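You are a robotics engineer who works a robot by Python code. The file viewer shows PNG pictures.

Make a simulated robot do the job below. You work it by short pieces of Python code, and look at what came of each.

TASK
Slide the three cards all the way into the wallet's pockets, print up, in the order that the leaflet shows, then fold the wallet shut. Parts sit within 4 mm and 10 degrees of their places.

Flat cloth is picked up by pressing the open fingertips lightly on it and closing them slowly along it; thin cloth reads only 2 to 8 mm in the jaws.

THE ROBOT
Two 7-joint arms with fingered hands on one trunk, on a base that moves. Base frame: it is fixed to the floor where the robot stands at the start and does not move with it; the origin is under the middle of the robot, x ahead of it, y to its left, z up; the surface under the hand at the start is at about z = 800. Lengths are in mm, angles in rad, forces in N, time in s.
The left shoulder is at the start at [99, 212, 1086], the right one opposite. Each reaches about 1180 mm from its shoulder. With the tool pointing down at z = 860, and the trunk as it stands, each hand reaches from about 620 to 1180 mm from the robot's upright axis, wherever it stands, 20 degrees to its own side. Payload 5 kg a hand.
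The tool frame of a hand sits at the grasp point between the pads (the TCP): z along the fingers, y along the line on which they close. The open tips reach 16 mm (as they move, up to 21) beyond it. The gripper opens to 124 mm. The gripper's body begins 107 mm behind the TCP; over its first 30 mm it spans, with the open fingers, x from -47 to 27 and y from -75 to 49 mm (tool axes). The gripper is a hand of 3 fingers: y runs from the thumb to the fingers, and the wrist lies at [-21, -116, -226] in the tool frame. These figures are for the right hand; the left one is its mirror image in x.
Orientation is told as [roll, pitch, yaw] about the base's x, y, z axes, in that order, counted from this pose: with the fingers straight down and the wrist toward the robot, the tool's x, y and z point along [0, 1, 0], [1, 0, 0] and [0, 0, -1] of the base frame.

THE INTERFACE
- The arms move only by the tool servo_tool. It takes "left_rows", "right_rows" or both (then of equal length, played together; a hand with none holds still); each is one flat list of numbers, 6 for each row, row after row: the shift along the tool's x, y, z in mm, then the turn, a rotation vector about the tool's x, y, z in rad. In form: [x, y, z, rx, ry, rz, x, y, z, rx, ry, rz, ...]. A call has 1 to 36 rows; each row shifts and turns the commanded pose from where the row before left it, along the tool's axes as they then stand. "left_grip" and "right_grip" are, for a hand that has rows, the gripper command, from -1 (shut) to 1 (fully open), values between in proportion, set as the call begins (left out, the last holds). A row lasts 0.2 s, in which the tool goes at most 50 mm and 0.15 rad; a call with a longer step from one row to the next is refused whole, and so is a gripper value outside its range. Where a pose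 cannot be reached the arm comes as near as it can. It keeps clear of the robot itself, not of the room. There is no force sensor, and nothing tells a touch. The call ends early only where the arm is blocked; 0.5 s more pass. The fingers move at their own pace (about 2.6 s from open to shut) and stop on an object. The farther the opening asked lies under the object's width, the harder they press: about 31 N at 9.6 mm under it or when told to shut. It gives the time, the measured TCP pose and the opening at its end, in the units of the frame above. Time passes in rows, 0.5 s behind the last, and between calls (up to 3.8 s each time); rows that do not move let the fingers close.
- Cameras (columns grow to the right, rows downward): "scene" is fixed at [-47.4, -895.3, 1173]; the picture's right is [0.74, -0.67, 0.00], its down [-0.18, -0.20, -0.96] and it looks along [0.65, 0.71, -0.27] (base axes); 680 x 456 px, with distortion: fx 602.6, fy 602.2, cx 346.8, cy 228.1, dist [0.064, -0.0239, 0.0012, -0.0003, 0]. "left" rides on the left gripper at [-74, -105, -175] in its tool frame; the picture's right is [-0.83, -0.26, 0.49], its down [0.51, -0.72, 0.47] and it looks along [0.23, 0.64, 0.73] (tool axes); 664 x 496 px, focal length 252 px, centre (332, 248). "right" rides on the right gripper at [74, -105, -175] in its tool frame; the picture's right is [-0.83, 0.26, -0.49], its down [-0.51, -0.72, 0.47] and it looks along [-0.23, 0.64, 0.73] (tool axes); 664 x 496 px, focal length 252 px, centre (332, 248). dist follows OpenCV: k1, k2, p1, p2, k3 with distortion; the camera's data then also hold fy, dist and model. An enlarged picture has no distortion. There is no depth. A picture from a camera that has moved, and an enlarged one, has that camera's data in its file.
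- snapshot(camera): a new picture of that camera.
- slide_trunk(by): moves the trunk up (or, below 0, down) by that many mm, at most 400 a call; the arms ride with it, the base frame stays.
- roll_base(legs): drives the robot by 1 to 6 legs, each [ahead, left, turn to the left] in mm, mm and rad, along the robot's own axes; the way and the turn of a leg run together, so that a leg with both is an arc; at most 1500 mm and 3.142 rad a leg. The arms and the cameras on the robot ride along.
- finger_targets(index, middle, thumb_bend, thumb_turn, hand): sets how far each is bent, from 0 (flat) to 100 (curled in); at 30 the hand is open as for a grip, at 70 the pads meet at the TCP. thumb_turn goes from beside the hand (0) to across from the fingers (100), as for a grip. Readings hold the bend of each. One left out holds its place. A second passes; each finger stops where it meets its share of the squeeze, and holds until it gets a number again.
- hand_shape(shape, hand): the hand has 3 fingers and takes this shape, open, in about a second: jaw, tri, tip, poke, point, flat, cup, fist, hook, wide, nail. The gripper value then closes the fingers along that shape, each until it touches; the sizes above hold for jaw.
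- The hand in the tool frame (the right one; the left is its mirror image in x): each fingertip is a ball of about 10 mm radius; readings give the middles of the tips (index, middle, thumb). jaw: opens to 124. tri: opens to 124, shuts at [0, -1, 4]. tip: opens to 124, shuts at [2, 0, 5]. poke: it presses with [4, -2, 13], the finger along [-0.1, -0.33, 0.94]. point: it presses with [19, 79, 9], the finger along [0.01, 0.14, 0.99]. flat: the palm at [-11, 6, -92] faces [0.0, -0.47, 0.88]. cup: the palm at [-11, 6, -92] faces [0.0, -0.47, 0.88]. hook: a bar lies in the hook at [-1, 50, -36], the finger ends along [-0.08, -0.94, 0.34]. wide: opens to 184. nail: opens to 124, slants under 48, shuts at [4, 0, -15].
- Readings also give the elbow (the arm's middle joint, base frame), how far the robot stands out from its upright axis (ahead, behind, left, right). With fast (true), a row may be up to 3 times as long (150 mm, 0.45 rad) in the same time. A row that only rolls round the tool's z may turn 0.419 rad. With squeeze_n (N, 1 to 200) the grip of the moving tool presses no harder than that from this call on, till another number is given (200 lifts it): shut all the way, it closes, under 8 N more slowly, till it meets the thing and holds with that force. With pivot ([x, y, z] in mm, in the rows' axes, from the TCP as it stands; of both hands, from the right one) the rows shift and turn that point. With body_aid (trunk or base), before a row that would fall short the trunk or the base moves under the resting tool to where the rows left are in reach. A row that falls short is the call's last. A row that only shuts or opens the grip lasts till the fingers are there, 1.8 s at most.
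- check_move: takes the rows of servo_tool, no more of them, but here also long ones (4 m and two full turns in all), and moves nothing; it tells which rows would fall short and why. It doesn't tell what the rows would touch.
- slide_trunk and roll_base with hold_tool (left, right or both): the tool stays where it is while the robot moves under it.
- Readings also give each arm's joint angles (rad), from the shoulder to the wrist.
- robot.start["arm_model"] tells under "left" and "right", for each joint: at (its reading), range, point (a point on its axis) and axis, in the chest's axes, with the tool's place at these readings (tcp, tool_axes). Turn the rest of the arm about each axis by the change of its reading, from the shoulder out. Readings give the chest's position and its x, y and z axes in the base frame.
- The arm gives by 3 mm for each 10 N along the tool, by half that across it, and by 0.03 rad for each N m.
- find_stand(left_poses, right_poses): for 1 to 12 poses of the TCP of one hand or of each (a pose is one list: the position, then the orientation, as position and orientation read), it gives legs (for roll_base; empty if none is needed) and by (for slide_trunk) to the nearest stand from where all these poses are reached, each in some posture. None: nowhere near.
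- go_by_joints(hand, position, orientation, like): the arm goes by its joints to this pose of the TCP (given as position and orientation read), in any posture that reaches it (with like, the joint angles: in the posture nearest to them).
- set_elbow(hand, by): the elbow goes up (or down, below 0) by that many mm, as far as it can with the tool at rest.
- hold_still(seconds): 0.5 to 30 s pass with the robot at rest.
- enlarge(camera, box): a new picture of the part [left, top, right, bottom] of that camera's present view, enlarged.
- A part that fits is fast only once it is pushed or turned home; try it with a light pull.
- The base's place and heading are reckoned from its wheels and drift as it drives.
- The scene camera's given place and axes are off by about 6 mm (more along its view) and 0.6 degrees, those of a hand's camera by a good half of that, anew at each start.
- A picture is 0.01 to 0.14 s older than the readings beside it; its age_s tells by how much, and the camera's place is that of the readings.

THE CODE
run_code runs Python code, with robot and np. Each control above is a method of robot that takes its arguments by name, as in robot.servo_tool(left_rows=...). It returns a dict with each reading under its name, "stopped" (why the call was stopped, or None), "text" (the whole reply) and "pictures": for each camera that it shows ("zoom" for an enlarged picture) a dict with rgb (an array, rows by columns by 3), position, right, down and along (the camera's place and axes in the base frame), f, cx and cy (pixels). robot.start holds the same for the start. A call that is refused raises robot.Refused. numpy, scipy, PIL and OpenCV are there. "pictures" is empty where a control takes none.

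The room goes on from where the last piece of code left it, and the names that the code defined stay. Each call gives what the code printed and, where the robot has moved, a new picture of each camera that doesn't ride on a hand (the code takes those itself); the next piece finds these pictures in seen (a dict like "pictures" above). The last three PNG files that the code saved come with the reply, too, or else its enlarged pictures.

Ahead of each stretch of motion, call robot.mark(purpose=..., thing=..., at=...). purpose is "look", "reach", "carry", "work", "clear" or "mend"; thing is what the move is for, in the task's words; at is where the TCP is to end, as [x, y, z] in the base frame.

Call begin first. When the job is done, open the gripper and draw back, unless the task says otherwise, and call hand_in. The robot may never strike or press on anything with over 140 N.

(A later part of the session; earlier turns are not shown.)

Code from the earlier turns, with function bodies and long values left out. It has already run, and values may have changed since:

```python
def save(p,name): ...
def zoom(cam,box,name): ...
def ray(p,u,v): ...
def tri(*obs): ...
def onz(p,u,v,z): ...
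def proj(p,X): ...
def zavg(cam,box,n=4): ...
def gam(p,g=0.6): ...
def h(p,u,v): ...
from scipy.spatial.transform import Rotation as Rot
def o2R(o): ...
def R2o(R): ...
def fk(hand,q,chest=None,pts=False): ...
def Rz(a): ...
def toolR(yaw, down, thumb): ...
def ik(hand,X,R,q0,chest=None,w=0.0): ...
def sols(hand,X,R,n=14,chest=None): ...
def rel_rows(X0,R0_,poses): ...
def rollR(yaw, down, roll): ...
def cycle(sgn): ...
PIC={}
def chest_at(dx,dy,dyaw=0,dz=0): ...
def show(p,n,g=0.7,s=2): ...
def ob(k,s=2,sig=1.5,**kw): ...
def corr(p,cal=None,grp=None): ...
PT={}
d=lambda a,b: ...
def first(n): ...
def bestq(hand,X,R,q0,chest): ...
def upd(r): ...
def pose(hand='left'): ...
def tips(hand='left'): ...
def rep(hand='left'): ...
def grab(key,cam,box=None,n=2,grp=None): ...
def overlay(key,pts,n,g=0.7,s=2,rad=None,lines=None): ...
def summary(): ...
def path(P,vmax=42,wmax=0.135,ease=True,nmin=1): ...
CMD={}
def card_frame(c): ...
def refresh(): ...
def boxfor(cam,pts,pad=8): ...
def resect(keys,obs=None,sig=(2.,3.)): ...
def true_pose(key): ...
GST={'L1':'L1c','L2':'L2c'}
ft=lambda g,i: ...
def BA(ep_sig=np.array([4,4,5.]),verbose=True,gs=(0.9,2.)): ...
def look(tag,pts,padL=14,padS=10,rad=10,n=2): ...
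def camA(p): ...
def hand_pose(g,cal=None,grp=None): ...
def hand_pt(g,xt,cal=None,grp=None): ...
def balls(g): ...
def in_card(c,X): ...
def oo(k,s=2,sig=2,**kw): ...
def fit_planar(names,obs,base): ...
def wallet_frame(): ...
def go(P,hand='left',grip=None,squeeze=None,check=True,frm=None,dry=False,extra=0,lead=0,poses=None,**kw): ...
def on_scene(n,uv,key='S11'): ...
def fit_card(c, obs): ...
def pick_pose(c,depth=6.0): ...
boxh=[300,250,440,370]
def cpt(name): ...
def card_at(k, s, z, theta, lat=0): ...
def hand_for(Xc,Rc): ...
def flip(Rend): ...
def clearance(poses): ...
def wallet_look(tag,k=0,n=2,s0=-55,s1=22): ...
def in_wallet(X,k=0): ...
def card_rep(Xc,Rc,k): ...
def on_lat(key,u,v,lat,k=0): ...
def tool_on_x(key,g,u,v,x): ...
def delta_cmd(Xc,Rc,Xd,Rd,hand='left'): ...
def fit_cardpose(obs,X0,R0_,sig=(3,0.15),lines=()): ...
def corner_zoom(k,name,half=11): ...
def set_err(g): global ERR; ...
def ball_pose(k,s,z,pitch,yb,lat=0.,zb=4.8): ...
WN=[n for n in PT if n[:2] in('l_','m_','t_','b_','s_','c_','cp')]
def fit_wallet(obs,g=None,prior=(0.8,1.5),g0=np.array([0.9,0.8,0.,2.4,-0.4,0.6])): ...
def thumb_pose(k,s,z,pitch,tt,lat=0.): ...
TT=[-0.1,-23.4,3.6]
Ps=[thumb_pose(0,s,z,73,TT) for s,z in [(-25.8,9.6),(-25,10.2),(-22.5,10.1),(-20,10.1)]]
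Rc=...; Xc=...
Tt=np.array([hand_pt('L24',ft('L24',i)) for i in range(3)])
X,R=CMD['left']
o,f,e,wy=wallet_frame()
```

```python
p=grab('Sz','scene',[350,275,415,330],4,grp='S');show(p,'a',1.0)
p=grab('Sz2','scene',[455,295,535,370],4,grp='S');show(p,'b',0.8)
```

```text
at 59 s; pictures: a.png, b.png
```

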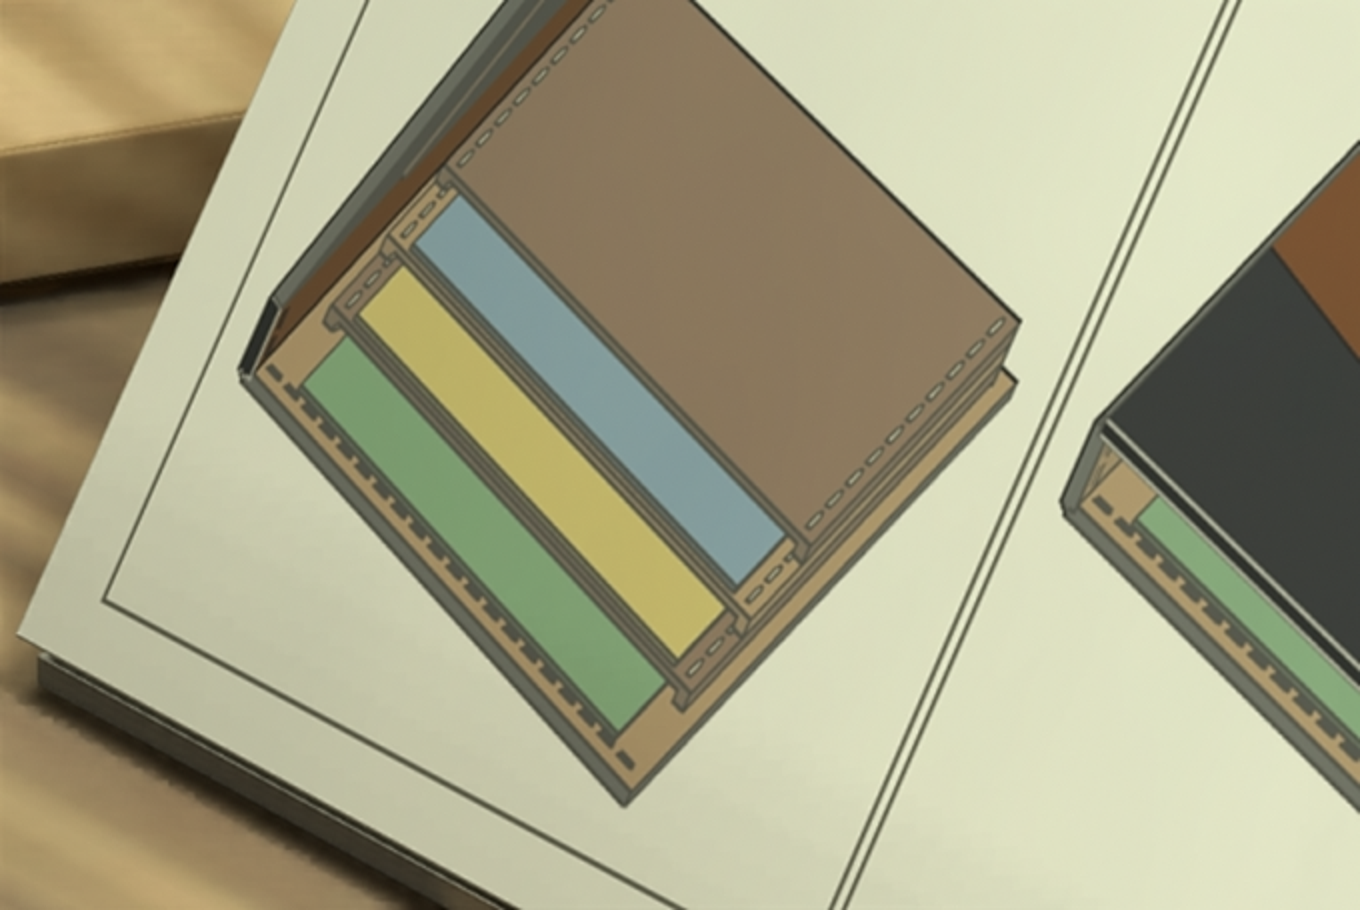

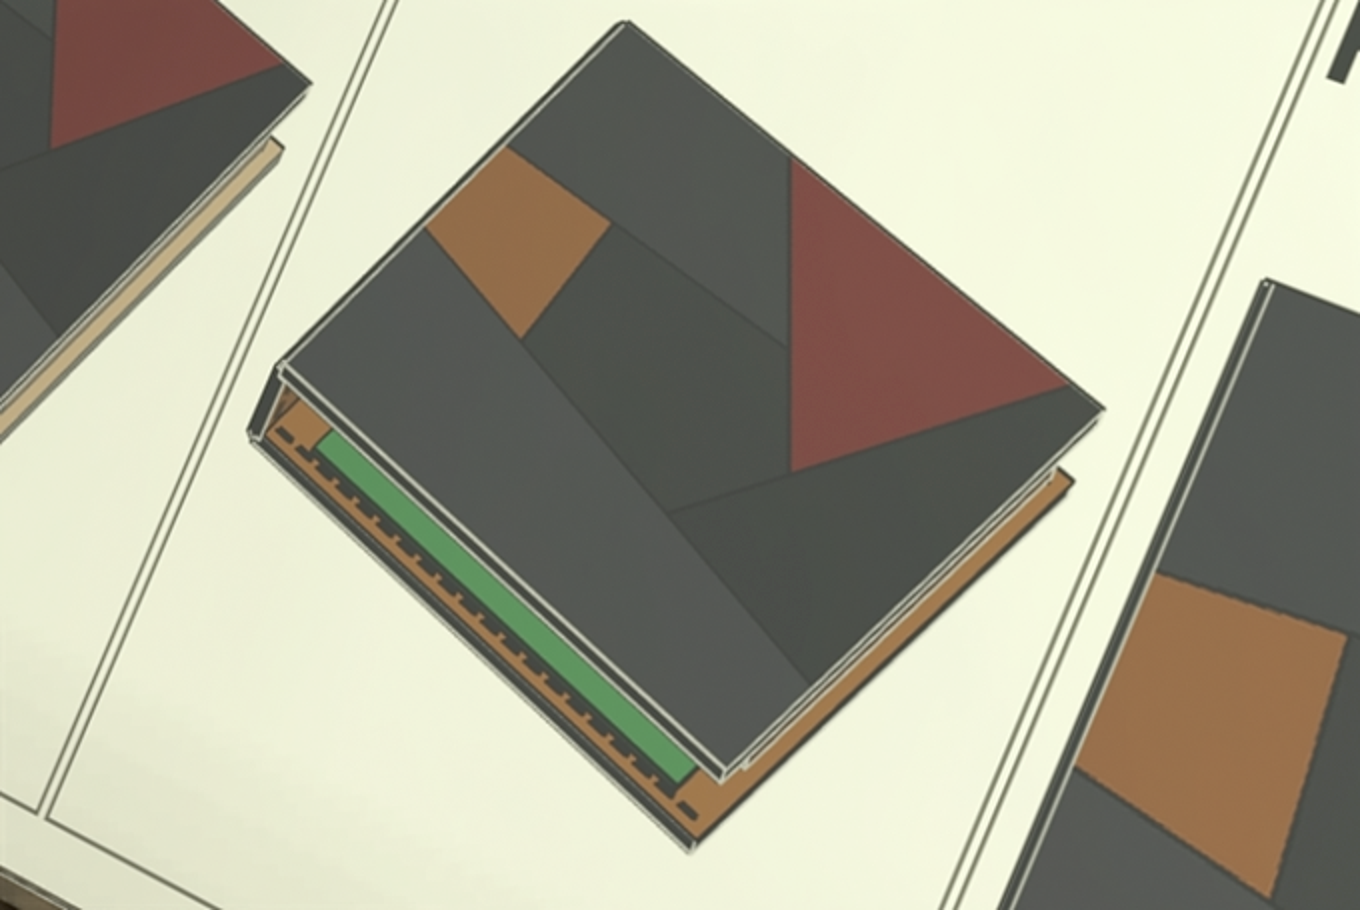

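```python
fit_wallet(oo('L25',l_nL=(877,314),l_nR=(262,635),m_nL=(930,415),m_nR=(284,742),t_nL=(990,528),t_nR=(308,856),b_nL=(847,181),s_nL=(959,119),cp_nR=(1135,301))+oo('S25',l_nR=(1042,475),b_nR=(991,554),t_nR=(1160,346),m_nR=(1100,410)),'L25')
Xc,Rc=fit_cardpose(oo('L25',TRp=(793,247),TLp=(271,531))+oo('S25',sig=2,TLp=(945,517)),*card_at(0,43,0,0),lines=[('L25','TRp','BRp',839,330),('L25','TLp','BLp',302,613)],sig=(3,0.02));card_rep(Xc,Rc,0)
X,R=CMD['left'];o,f,e,wy=wallet_frame()
robot.mark(purpose='clear',thing='the green card',at=[float(v) for v in X-8*f+[0,0,32]])
r=go(None,poses=[(X-3*f+[0,0,3],R),(X-6*f+[0,0,15],R),(X-8*f+[0,0,32],R)])
Xp,Rp=pick_pose('y');Xp=Xp-np.array([0.9,-0.4,-0.2]);print(Xp)
robot.mark(purpose='reach',thing='the yellow card',at=[float(v) for v in Xp])
r=go([(np.array([584,55,885.]),rollR(10,77,-130)),(np.array([574,-35,912.]),rollR(-5,84,-55)),(Xp+[0,0,34],Rp),(Xp+[0,0,24],Rp)],grip=15/62-1,squeeze=8)
T=look('26',[PT[n] for n in('yTL','yTR','yBR','bTR')],16,14)
overlay('L26',T,'a',rad=9.5);overlay('S26',T,'b',rad=9.5)
```

```text
wallet shift [14.    5.98  5.16] cam [-0.33  1.24 -2.48  4.5   1.26  0.19] res 3.105599387408987
card fit res [ 0.1  -0.05 -0.22  0.31 -0.16  0.23  0.32 -0.35]
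corners (s,lat,z): lead left [[42.15 42.63  0.92]] lead right [[ 41.97 -42.66   0.17]] trail [[-11.65  42.75   1.1 ]] [[-11.83 -42.55   0.35]] theta 0.1925041564050641
3 rows; err [ 1.26 -1.31  0.45] rot mrad [-4.92  5.57  1.55]
position [589.2, 102.9, 842.2]; orientation [0.01, 0.295, -2.76]; width 7.5; fingertips [[-9.1, -12.2, -13.7], [13.1, -14.8, -28.6], [-0.1, -23.4, 3.6]]; bend [79.0, 83.0, 62.0, 100.0]; joint angles [2.101, 0.52, -1.349, 1.018, 1.688, -1.888, -2.236]; elbow [229.1, 268.6, 1052.0]; t 59.6 [999.0, 297.0, 505.0, 669.0] [-215.1, -151.3, 1100.4] [-295.2, -150.5, 0.007]
[568.95 -92.76 871.03]
21 rows; err [ 2.15 -0.84 -0.03] rot mrad [-4.48  2.43  5.  ]
position [571.1, -93.6, 895.0]; orientation [-0.005, 0.001, -0.297]; width 15.5; fingertips [[-8.3, 16.6, 5.9], [14.8, 16.9, 5.4], [0.3, -19.0, 2.7]]; bend [65.0, 65.0, 64.0, 100.0]; joint angles [2.103, 0.621, -1.361, 1.66, 1.075, -1.243, 0.757]; elbow [205.0, 312.8, 1052.3]; t 64.3 [940.0, 297.0, 549.0, 669.0] [-213.8, -151.8, 1097.4] [-295.1, -150.5, 0.007]
at 64 s; pictures: scene, a.png, b.png
```

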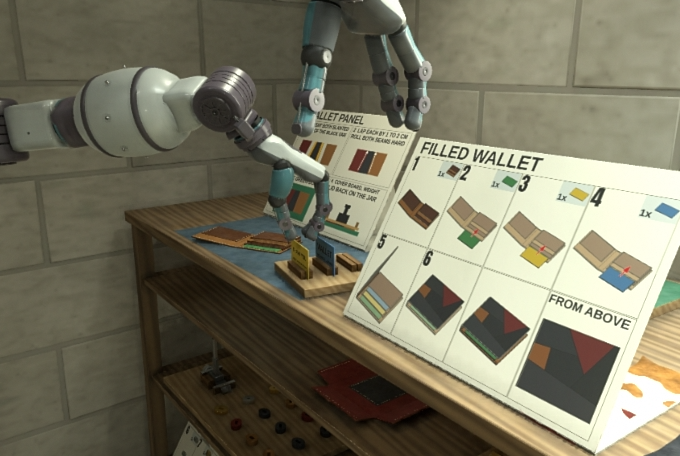

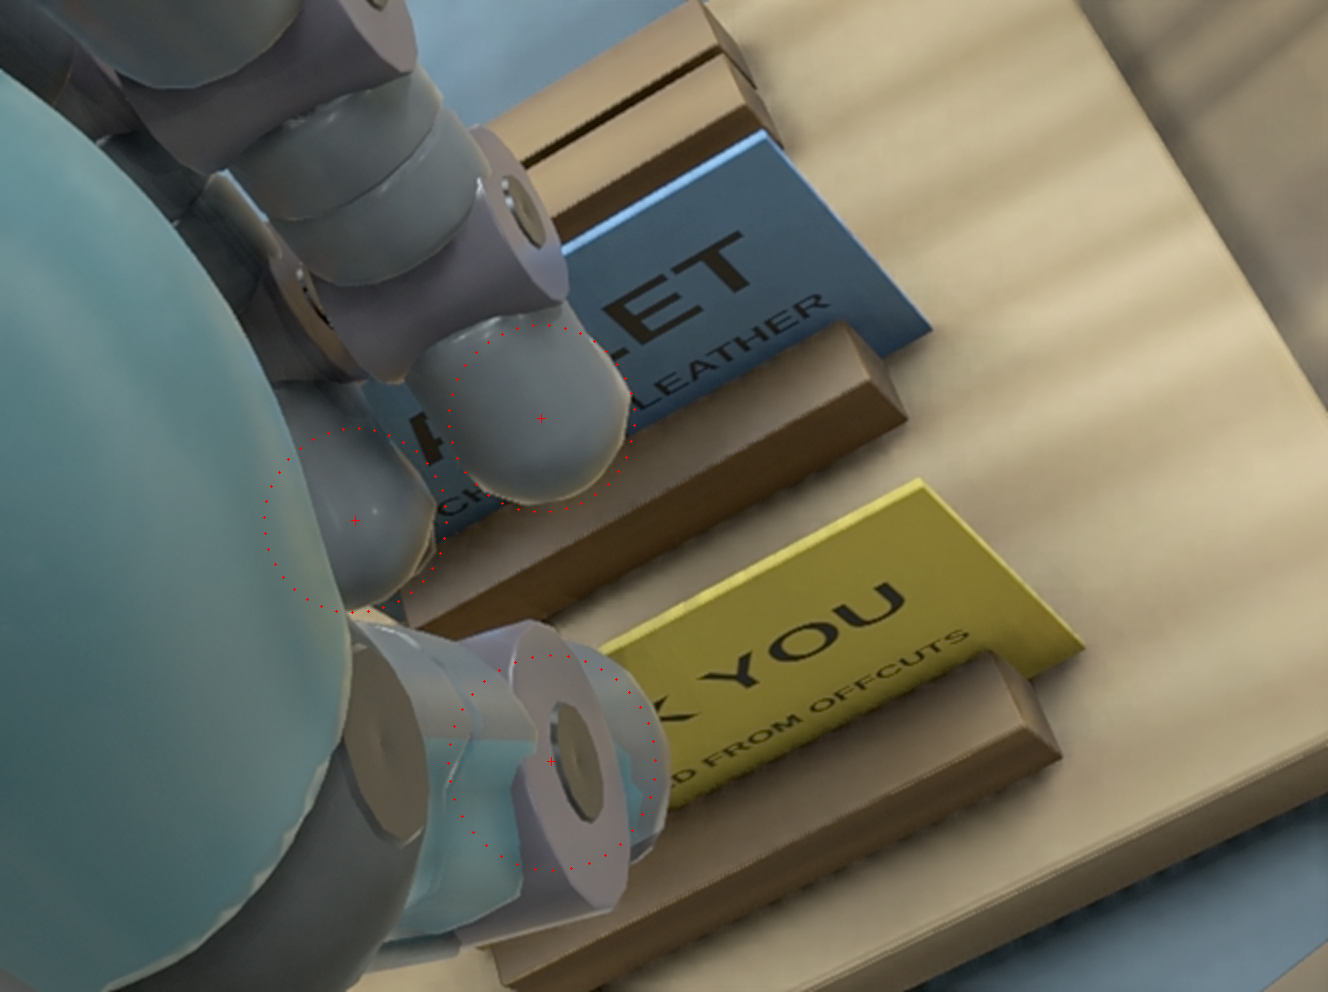

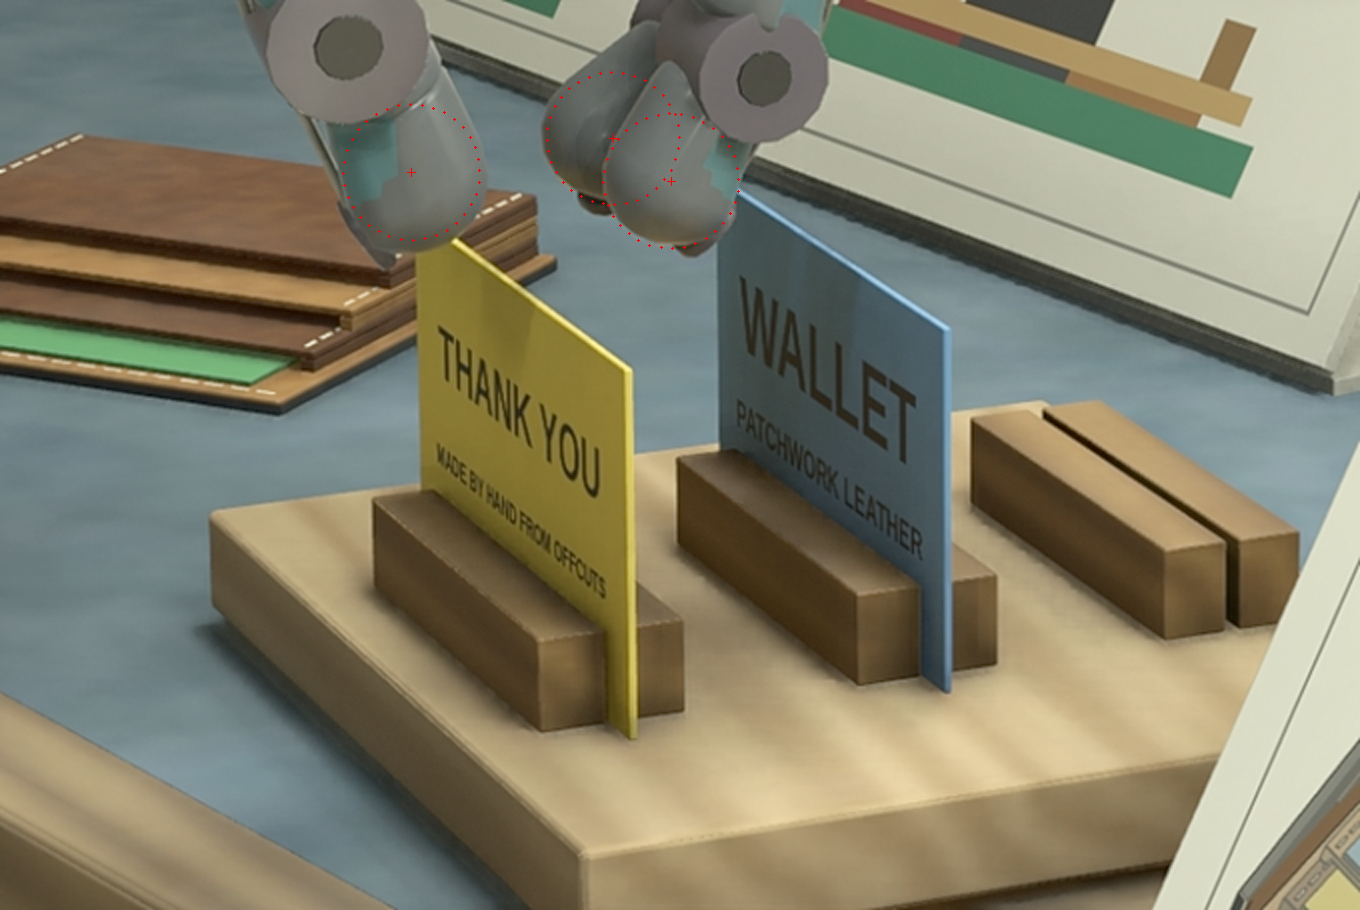

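```python
resect(None,oo('L26',yTR=(921,480),yBR=(1085,647),bTR=(764,132),bBR=(932,328),k3R=(862,375),k1R=(1021,720),k5R=(744,104)),sig=(1,1.5))
print(in_card('y',[hand_pt('L26',ft('L26',i)) for i in range(3)]))
set_err('L26')
Xp,Rp=pick_pose('y',6.5)
r=go([(Xp-ERR[0],ERR[1].T@Rp)],vmax=12)
r=upd(robot.servo_tool(left_rows=[0]*6,left_grip=-1,squeeze_n=6));rep()
grab('L27','left',boxh,1,grp='L27');GST['L27']='L27'
grab('S27','scene',[262,205,375,298],1,grp='S')
show(PIC['L27'],'a');show(PIC['S27'],'b')
```

```text
resect [-0.55  0.02 -0.6  -0.62  0.15  0.71] res 3.0130999616021086
[[ 17.27 -12.06  16.29]
 [ 17.48  11.04  16.72]
 [-18.36  -3.6   19.55]]
err [ 1.27 -0.32 -0.6 ] [-2.44  2.36  4.19]
4 rows; err [2.12 0.24 0.07] rot mrad [-3.74  4.88 -1.81]
position [570.7, -92.6, 871.0]; orientation [-0.002, 0.002, -0.308]; width 15.5; fingertips [[-8.3, 16.6, 5.9], [14.8, 16.9, 5.4], [0.3, -19.0, 2.7]]; bend [65.0, 65.0, 64.0, 100.0]; joint angles [2.07, 0.625, -1.367, 1.66, 1.051, -1.218, 0.754]; elbow [203.9, 311.1, 1037.2]; t 65.4 [940.0, 297.0, 550.0, 669.0] [-214.0, -151.8, 1097.4] [-295.1, -150.5, 0.007]
position [570.7, -92.7, 871.4]; orientation [-0.004, 0.002, -0.308]; width 0.0; fingertips [[-8.4, 5.8, 5.0], [16.6, 7.0, 4.1], [-0.2, -11.5, 2.8]]; bend [70.0, 71.0, 69.0, 100.0]; joint angles [2.07, 0.625, -1.365, 1.66, 1.051, -1.218, 0.754]; elbow [203.9, 311.1, 1037.2]; t 66.9 [934.0, 297.0, 550.0, 669.0] [-214.0, -151.8, 1097.4] [-295.1, -150.5, 0.007]
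at 67 s; pictures: scene, a.png, b.png
```

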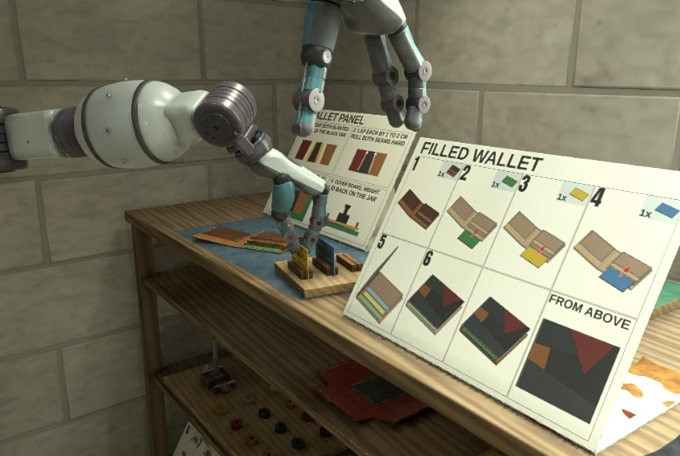

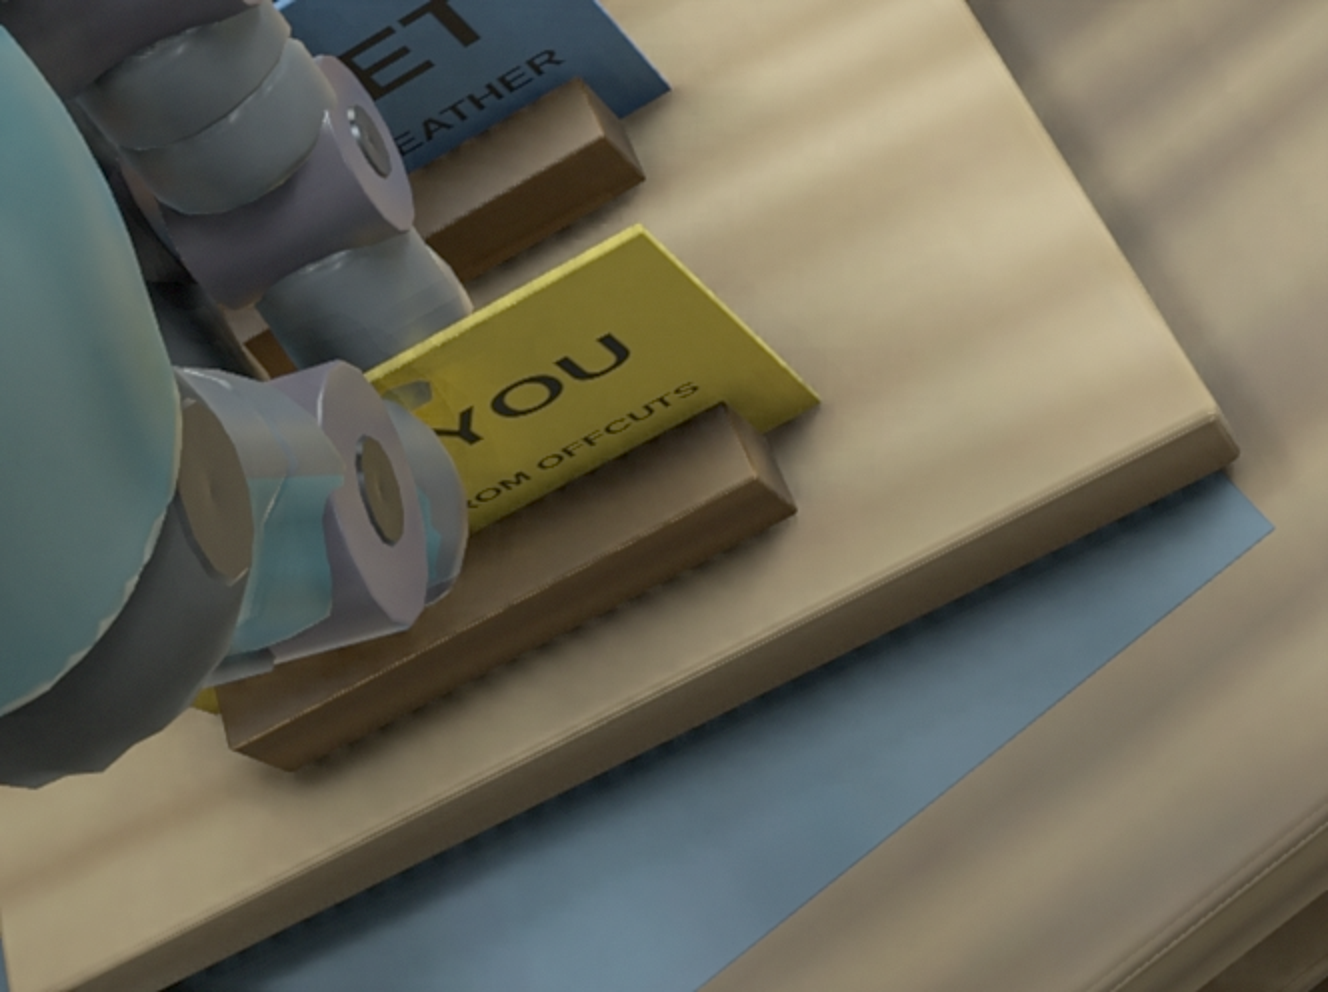

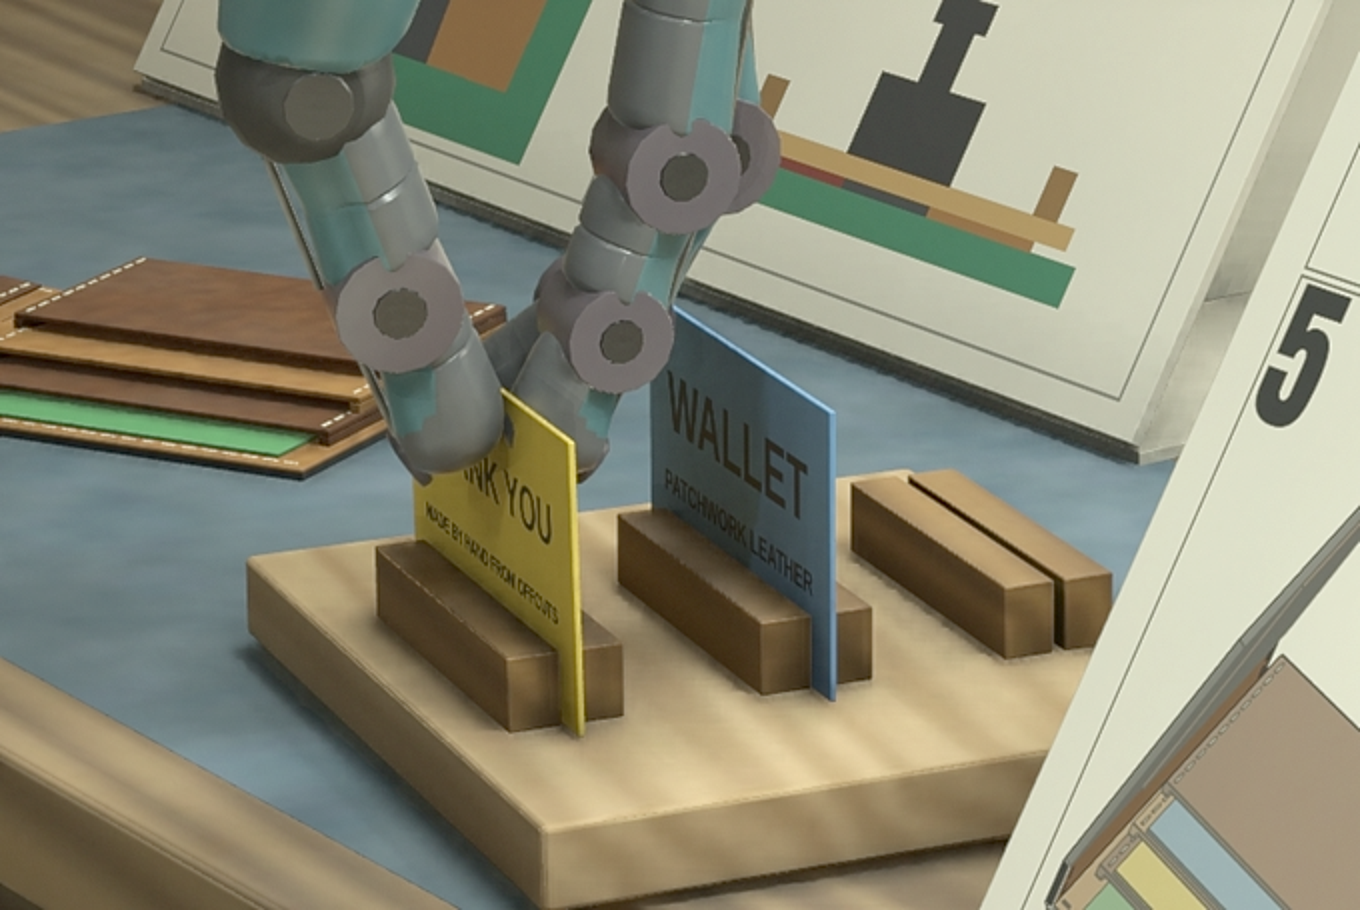

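```python
CinT=(np.array([4.0,-2.8,52.2]),Rot.from_matrix(np.array([[0.0,-1,-0.01],[-0.04,0.01,-1],[1,0,-0.04]])).as_matrix())
def carry_to(k):
    X,R=CMD['left']
    Xw,Rw=hand_for(*card_at(k,-6,6.5,52));Xw=Xw-np.array([3.1,0.5,0]);Rw=Rot.from_rotvec([-0.001,0,-0.003]).as_matrix()@Rw
    robot.mark(purpose='carry',thing=['the green card','the yellow card','the blue card'][k],at=[float(v) for v in Xw])
    P=[(X+[0,0,12],R),(X+[0,0,24],R),(X+[2,8,58],Rz(-8)@R),(np.array([(X[0]+Xw[0])/2-4,-15,938.]),rollR(-3,78,-62)),(np.array([Xw[0]-4,62,912.]),rollR(11,65,-125)),(Xw+[-4,-3,16],Rw),(Xw,Rw)]
    ps=[(X+[0,0,5],R),(X+[0,0,14],R)]+path([(X+[0,0,14],R)]+P[1:]);print(clearance(ps))
    return go(None,poses=ps)
r=carry_to(1)
wallet_look('28',k=1,s0=-50,s1=35)
show(PIC['L28'],'a');show(PIC['S28'],'b')
print({n:proj(corr(PIC['S28']),PT[n]).round(1)*2 for n in('l_nR','b_nR','t_nR','t_nL')})
```

```text
[(824, -129), (833, -129), (849, -129), (875, -120), (879, -107), (880, -92), (881, -75), (881, -57), (880, -40), (879, -23), (876, -6), (873, 12), (868, 30), (863, 37), (858, 43), (854, 47), (850, 52), (849, 57), (847, 63), (845, 68), (842, 73), (836, 79), (828, 84), (813, 86)]
24 rows; err [-0.1  -0.71 -1.43] rot mrad [1.37 6.86 3.93]
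position [609.3, 116.2, 852.3]; orientation [-0.011, 0.617, -2.752]; width 0.0; fingertips [[-8.4, 5.8, 5.0], [16.1, 7.9, 5.1], [-0.5, -11.3, 3.8]]; bend [71.0, 70.0, 69.0, 100.0]; joint angles [2.152, 0.618, -1.44, 1.262, 1.518, -1.677, -2.114]; elbow [209.6, 310.5, 1070.1]; t 72.2 [940.0, 297.0, 546.0, 669.0] [-214.5, -151.6, 1097.1] [-295.1, -150.5, 0.007]
{'l_nR': array([1026. ,  655.4]), 'b_nR': array([975.6, 731.2]), 't_nR': array([1141.6,  527.8]), 't_nL': array([428.2, 426.6])}
at 72 s; pictures: scene, a.png, b.png
```

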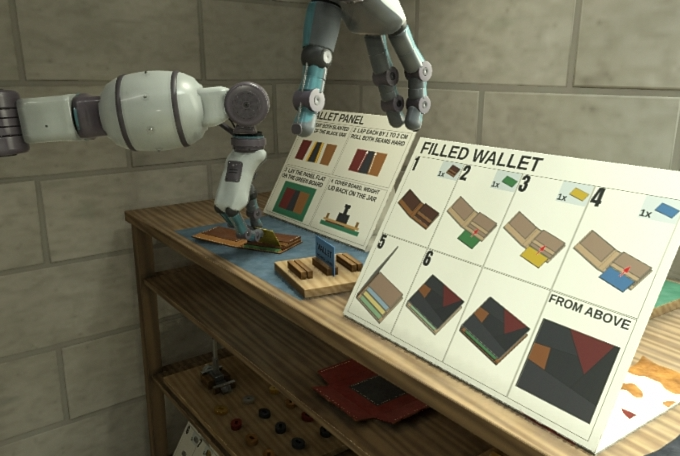

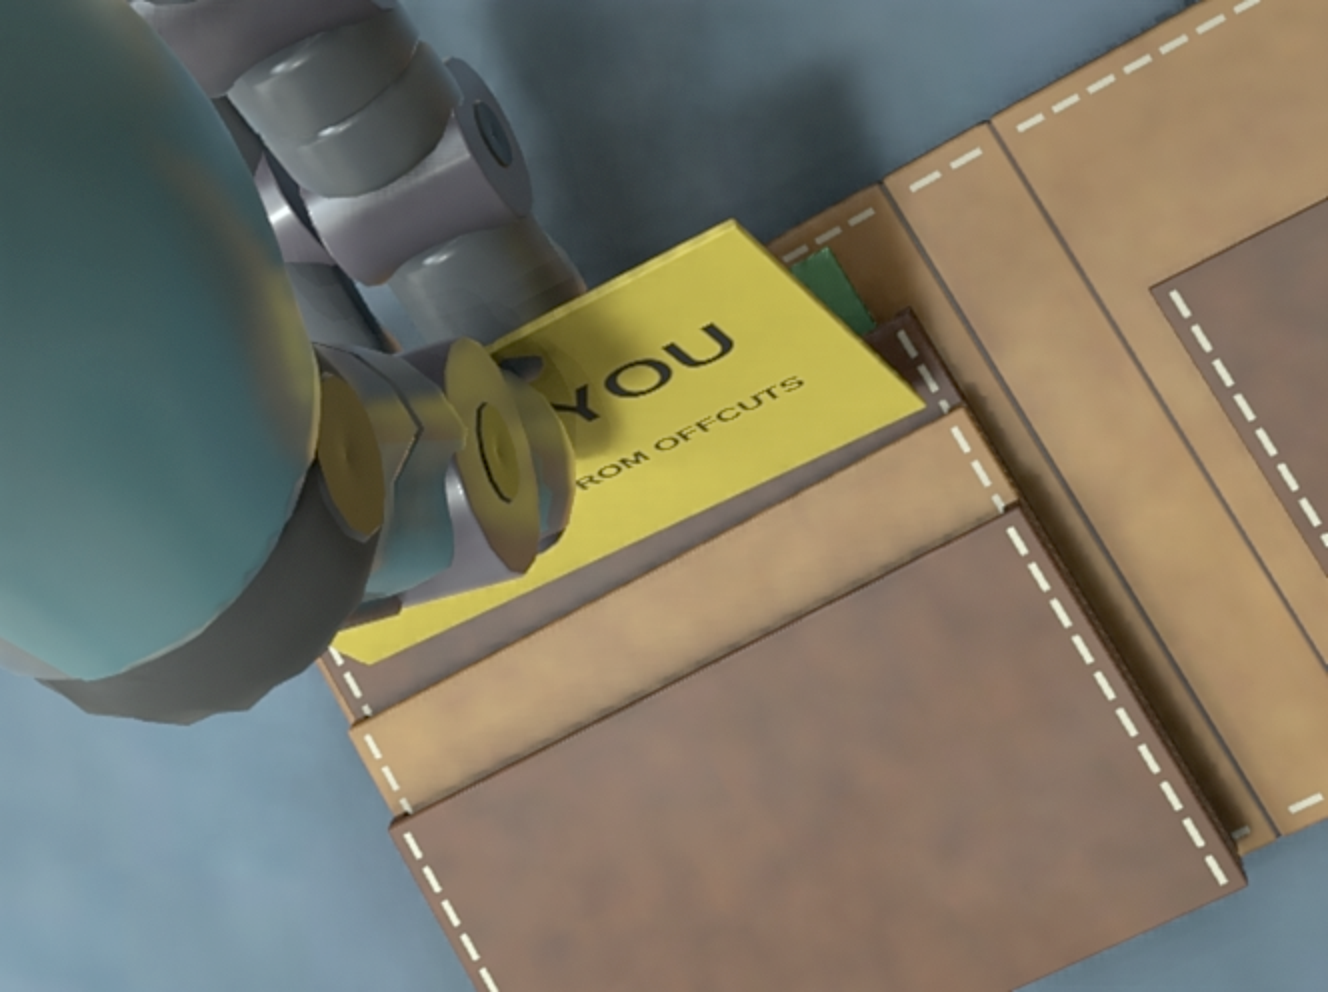

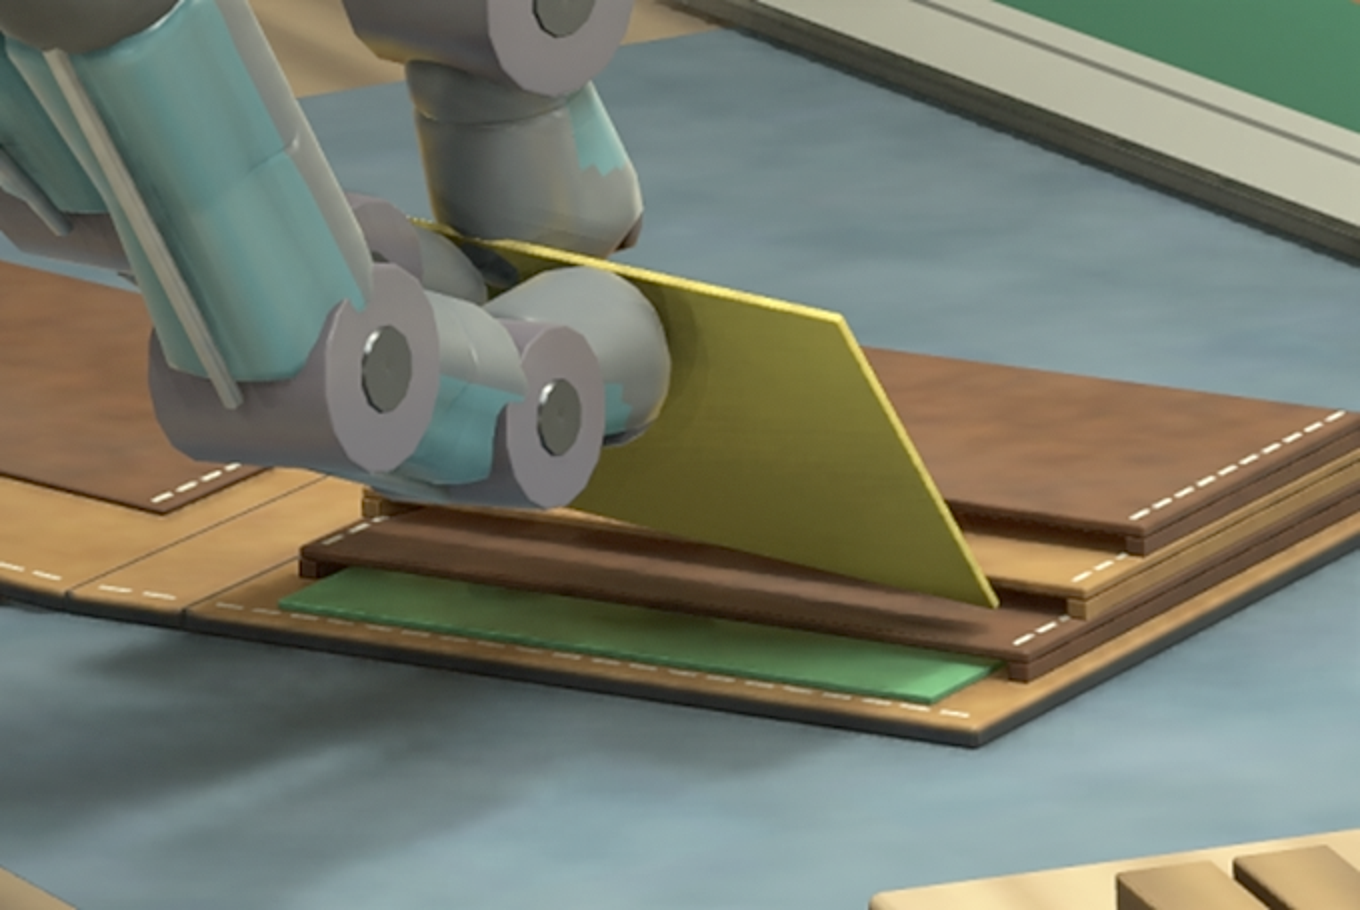

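```python
import inspect
obs=oo('L28',l_nL=(912,308), m_nL=(963,405), m_nR=(349,729), t_nL=(1020,503), t_nR=(388,826), t_fL=(1246,884), b_nL=(880,181), s_nL=(989,120), cp_nR=(1150,288))+oo('S28',l_nR=(1026,656), b_nR=(976,732), t_nR=(1142,528), m_nR=(1083,592), l_nL=(300,549), b_nL=(186,612))
fit_wallet(obs,'L28')
print(wallet_frame())
Xh,Rh=hand_pose('L28');set_err('L28')
print(CinT)
X0=Xh+Rh@CinT[0];R0=Rh@CinT[1]
card_rep(X0,R0,1)
cob=oo('L28',TRm=(733,221), BRp=(926,406), BLp=(370,664))+oo('S28',TLm=(840,317), BLm=(996,606))
Xc,Rc=fit_cardpose(cob,X0,R0)
card_rep(Xc,Rc,1)
names=['TRp','BRp','BLp','TLp']
for key,n in (('L28','a'),('S28','b')):
    C=[Xc+Rc@cpt(x) for x in names]
    overlay(key,[PT[x] for x in WN],n,lines=[(C[i],C[(i+1)%4]) for i in range(4)])
```

```text
wallet shift [14.01  5.95  5.16] cam [ 0.27  0.62 -1.01  2.74  0.72  0.31] res 1.734398647982232
(array([637.42, 123.64, 806.07]), array([0.92, 0.39, 0.  ]), array([-0.39,  0.92,  0.  ]), np.float64(23.0958700221796))
err [ 2.47  0.42 -1.57] [3.77 7.3  4.91]
(array([ 4. , -2.8, 52.2]), array([[-0.  , -1.  , -0.01],
       [-0.04,  0.01, -1.  ],
       [ 1.  ,  0.  , -0.04]]))
corners (s,lat,z): lead left [[-6.9  43.14  4.96]] lead right [[ -6.74 -42.16   4.5 ]] trail [[-39.79  42.85  47.54]] [[-39.63 -42.45  47.08]] theta 52.32178919402954
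card fit res [ 0.28  0.29 -0.11 -0.41 -0.08 -0.41  0.17  0.49  0.21 -0.68]
corners (s,lat,z): lead left [[-4.34 44.59  9.16]] lead right [[ -7.28 -40.43   2.85]] trail [[-38.23  42.66  50.89]] [[-41.17 -42.35  44.59]] theta 50.87818674434616
at 72 s; pictures: a.png, b.png
```

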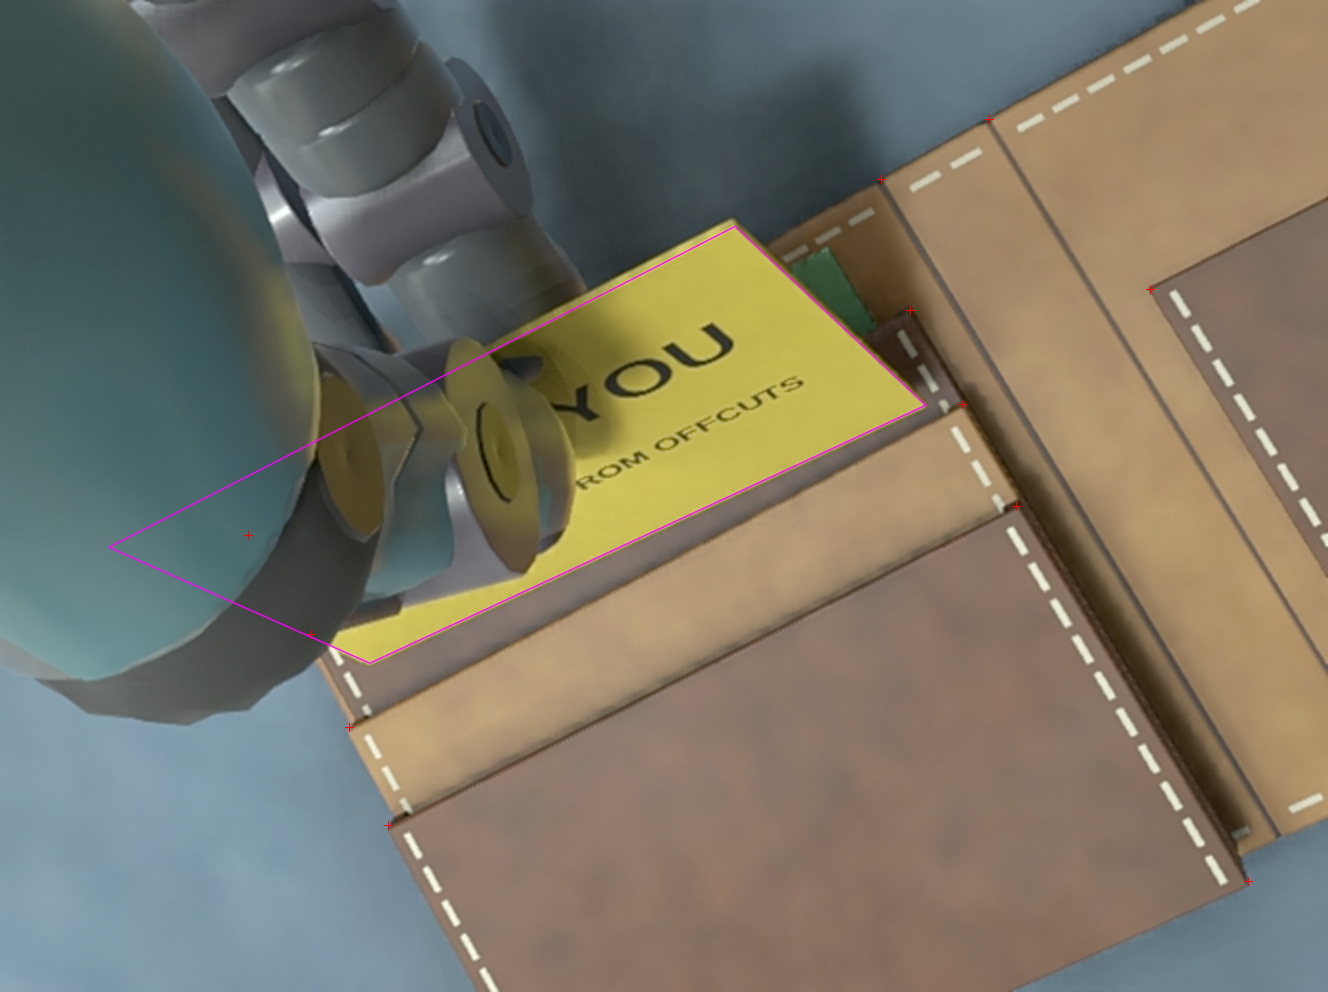

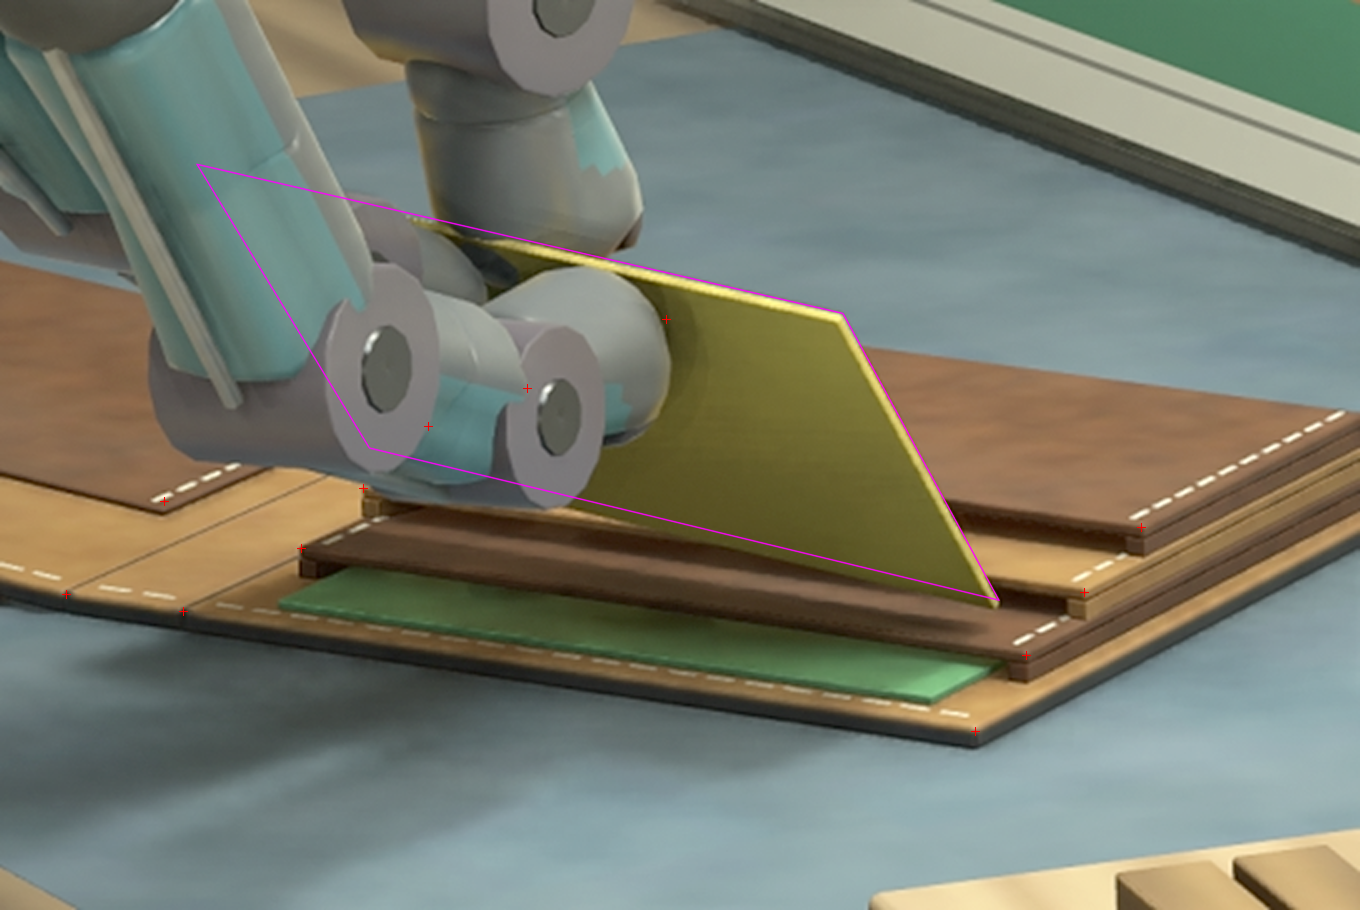

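```python
lines=[('S28','BLk','BRk',620,519),('S28','BLk','BRk',800,562),('S28','TLp','TRp',420,219)]
Xc,Rc=fit_cardpose(cob,X0,R0,lines=lines)
card_rep(Xc,Rc,1)
T=tips();print(T)
Tt=[hand_pt('L28',t) for t in T] if False else None
Xd,Rd=delta_cmd(Xc,Rc,*card_at(1,-3.2,2.6,52.0))
print(Xd,CMD['left'][0],1000*Rot.from_matrix(Rd@CMD['left'][1].T).as_rotvec())
print('card in tool',Rh.T@(Xc-Xh),Rh.T@Rc)
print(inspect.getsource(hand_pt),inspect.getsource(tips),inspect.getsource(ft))
```

```text
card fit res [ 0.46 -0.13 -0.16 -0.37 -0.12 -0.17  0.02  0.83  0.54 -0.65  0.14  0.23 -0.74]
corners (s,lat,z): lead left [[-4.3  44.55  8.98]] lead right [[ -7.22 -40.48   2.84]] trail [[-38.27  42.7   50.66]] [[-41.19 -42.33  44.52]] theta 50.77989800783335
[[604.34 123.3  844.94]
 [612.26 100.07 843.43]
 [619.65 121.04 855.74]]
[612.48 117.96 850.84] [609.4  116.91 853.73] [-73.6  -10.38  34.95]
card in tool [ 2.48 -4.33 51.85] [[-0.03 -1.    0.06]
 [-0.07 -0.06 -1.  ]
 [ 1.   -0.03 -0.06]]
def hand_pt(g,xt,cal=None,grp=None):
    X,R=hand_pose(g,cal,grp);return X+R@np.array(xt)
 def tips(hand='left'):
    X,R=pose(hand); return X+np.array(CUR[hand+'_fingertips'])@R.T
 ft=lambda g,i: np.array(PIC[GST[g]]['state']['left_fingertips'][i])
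at 72 s; pictures: none, as the robot has not moved
```

```python
Xe,Re=delta_cmd(Xc,Rc,*card_at(1,-1.5,0,52.0))
robot.mark(purpose='carry',thing='the yellow card',at=[float(v) for v in Xe])
go([(Xd,Rd)],nmin=2)
wallet_look('29',k=1)
Xh2,Rh2=hand_pose('L29')
show(PIC['L29'],'a');show(PIC['S29'],'b')
```

```text
2 rows; err [ 0.62 -1.86  1.06] rot mrad [-1.03  3.41 -0.39]
position [613.1, 116.1, 851.9]; orientation [0.08, 0.598, -2.669]; width 0.0; fingertips [[-8.4, 5.8, 5.0], [16.1, 7.9, 5.1], [-0.5, -11.3, 3.8]]; bend [71.0, 70.0, 69.0, 100.0]; joint angles [2.133, 0.635, -1.403, 1.253, 1.552, -1.641, -2.108]; elbow [203.3, 317.4, 1062.2]; t 73.0 [941.0, 297.0, 554.0, 669.0] [-214.8, -151.6, 1097.2] [-295.2, -150.5, 0.007]
at 73 s; pictures: scene, a.png, b.png
```

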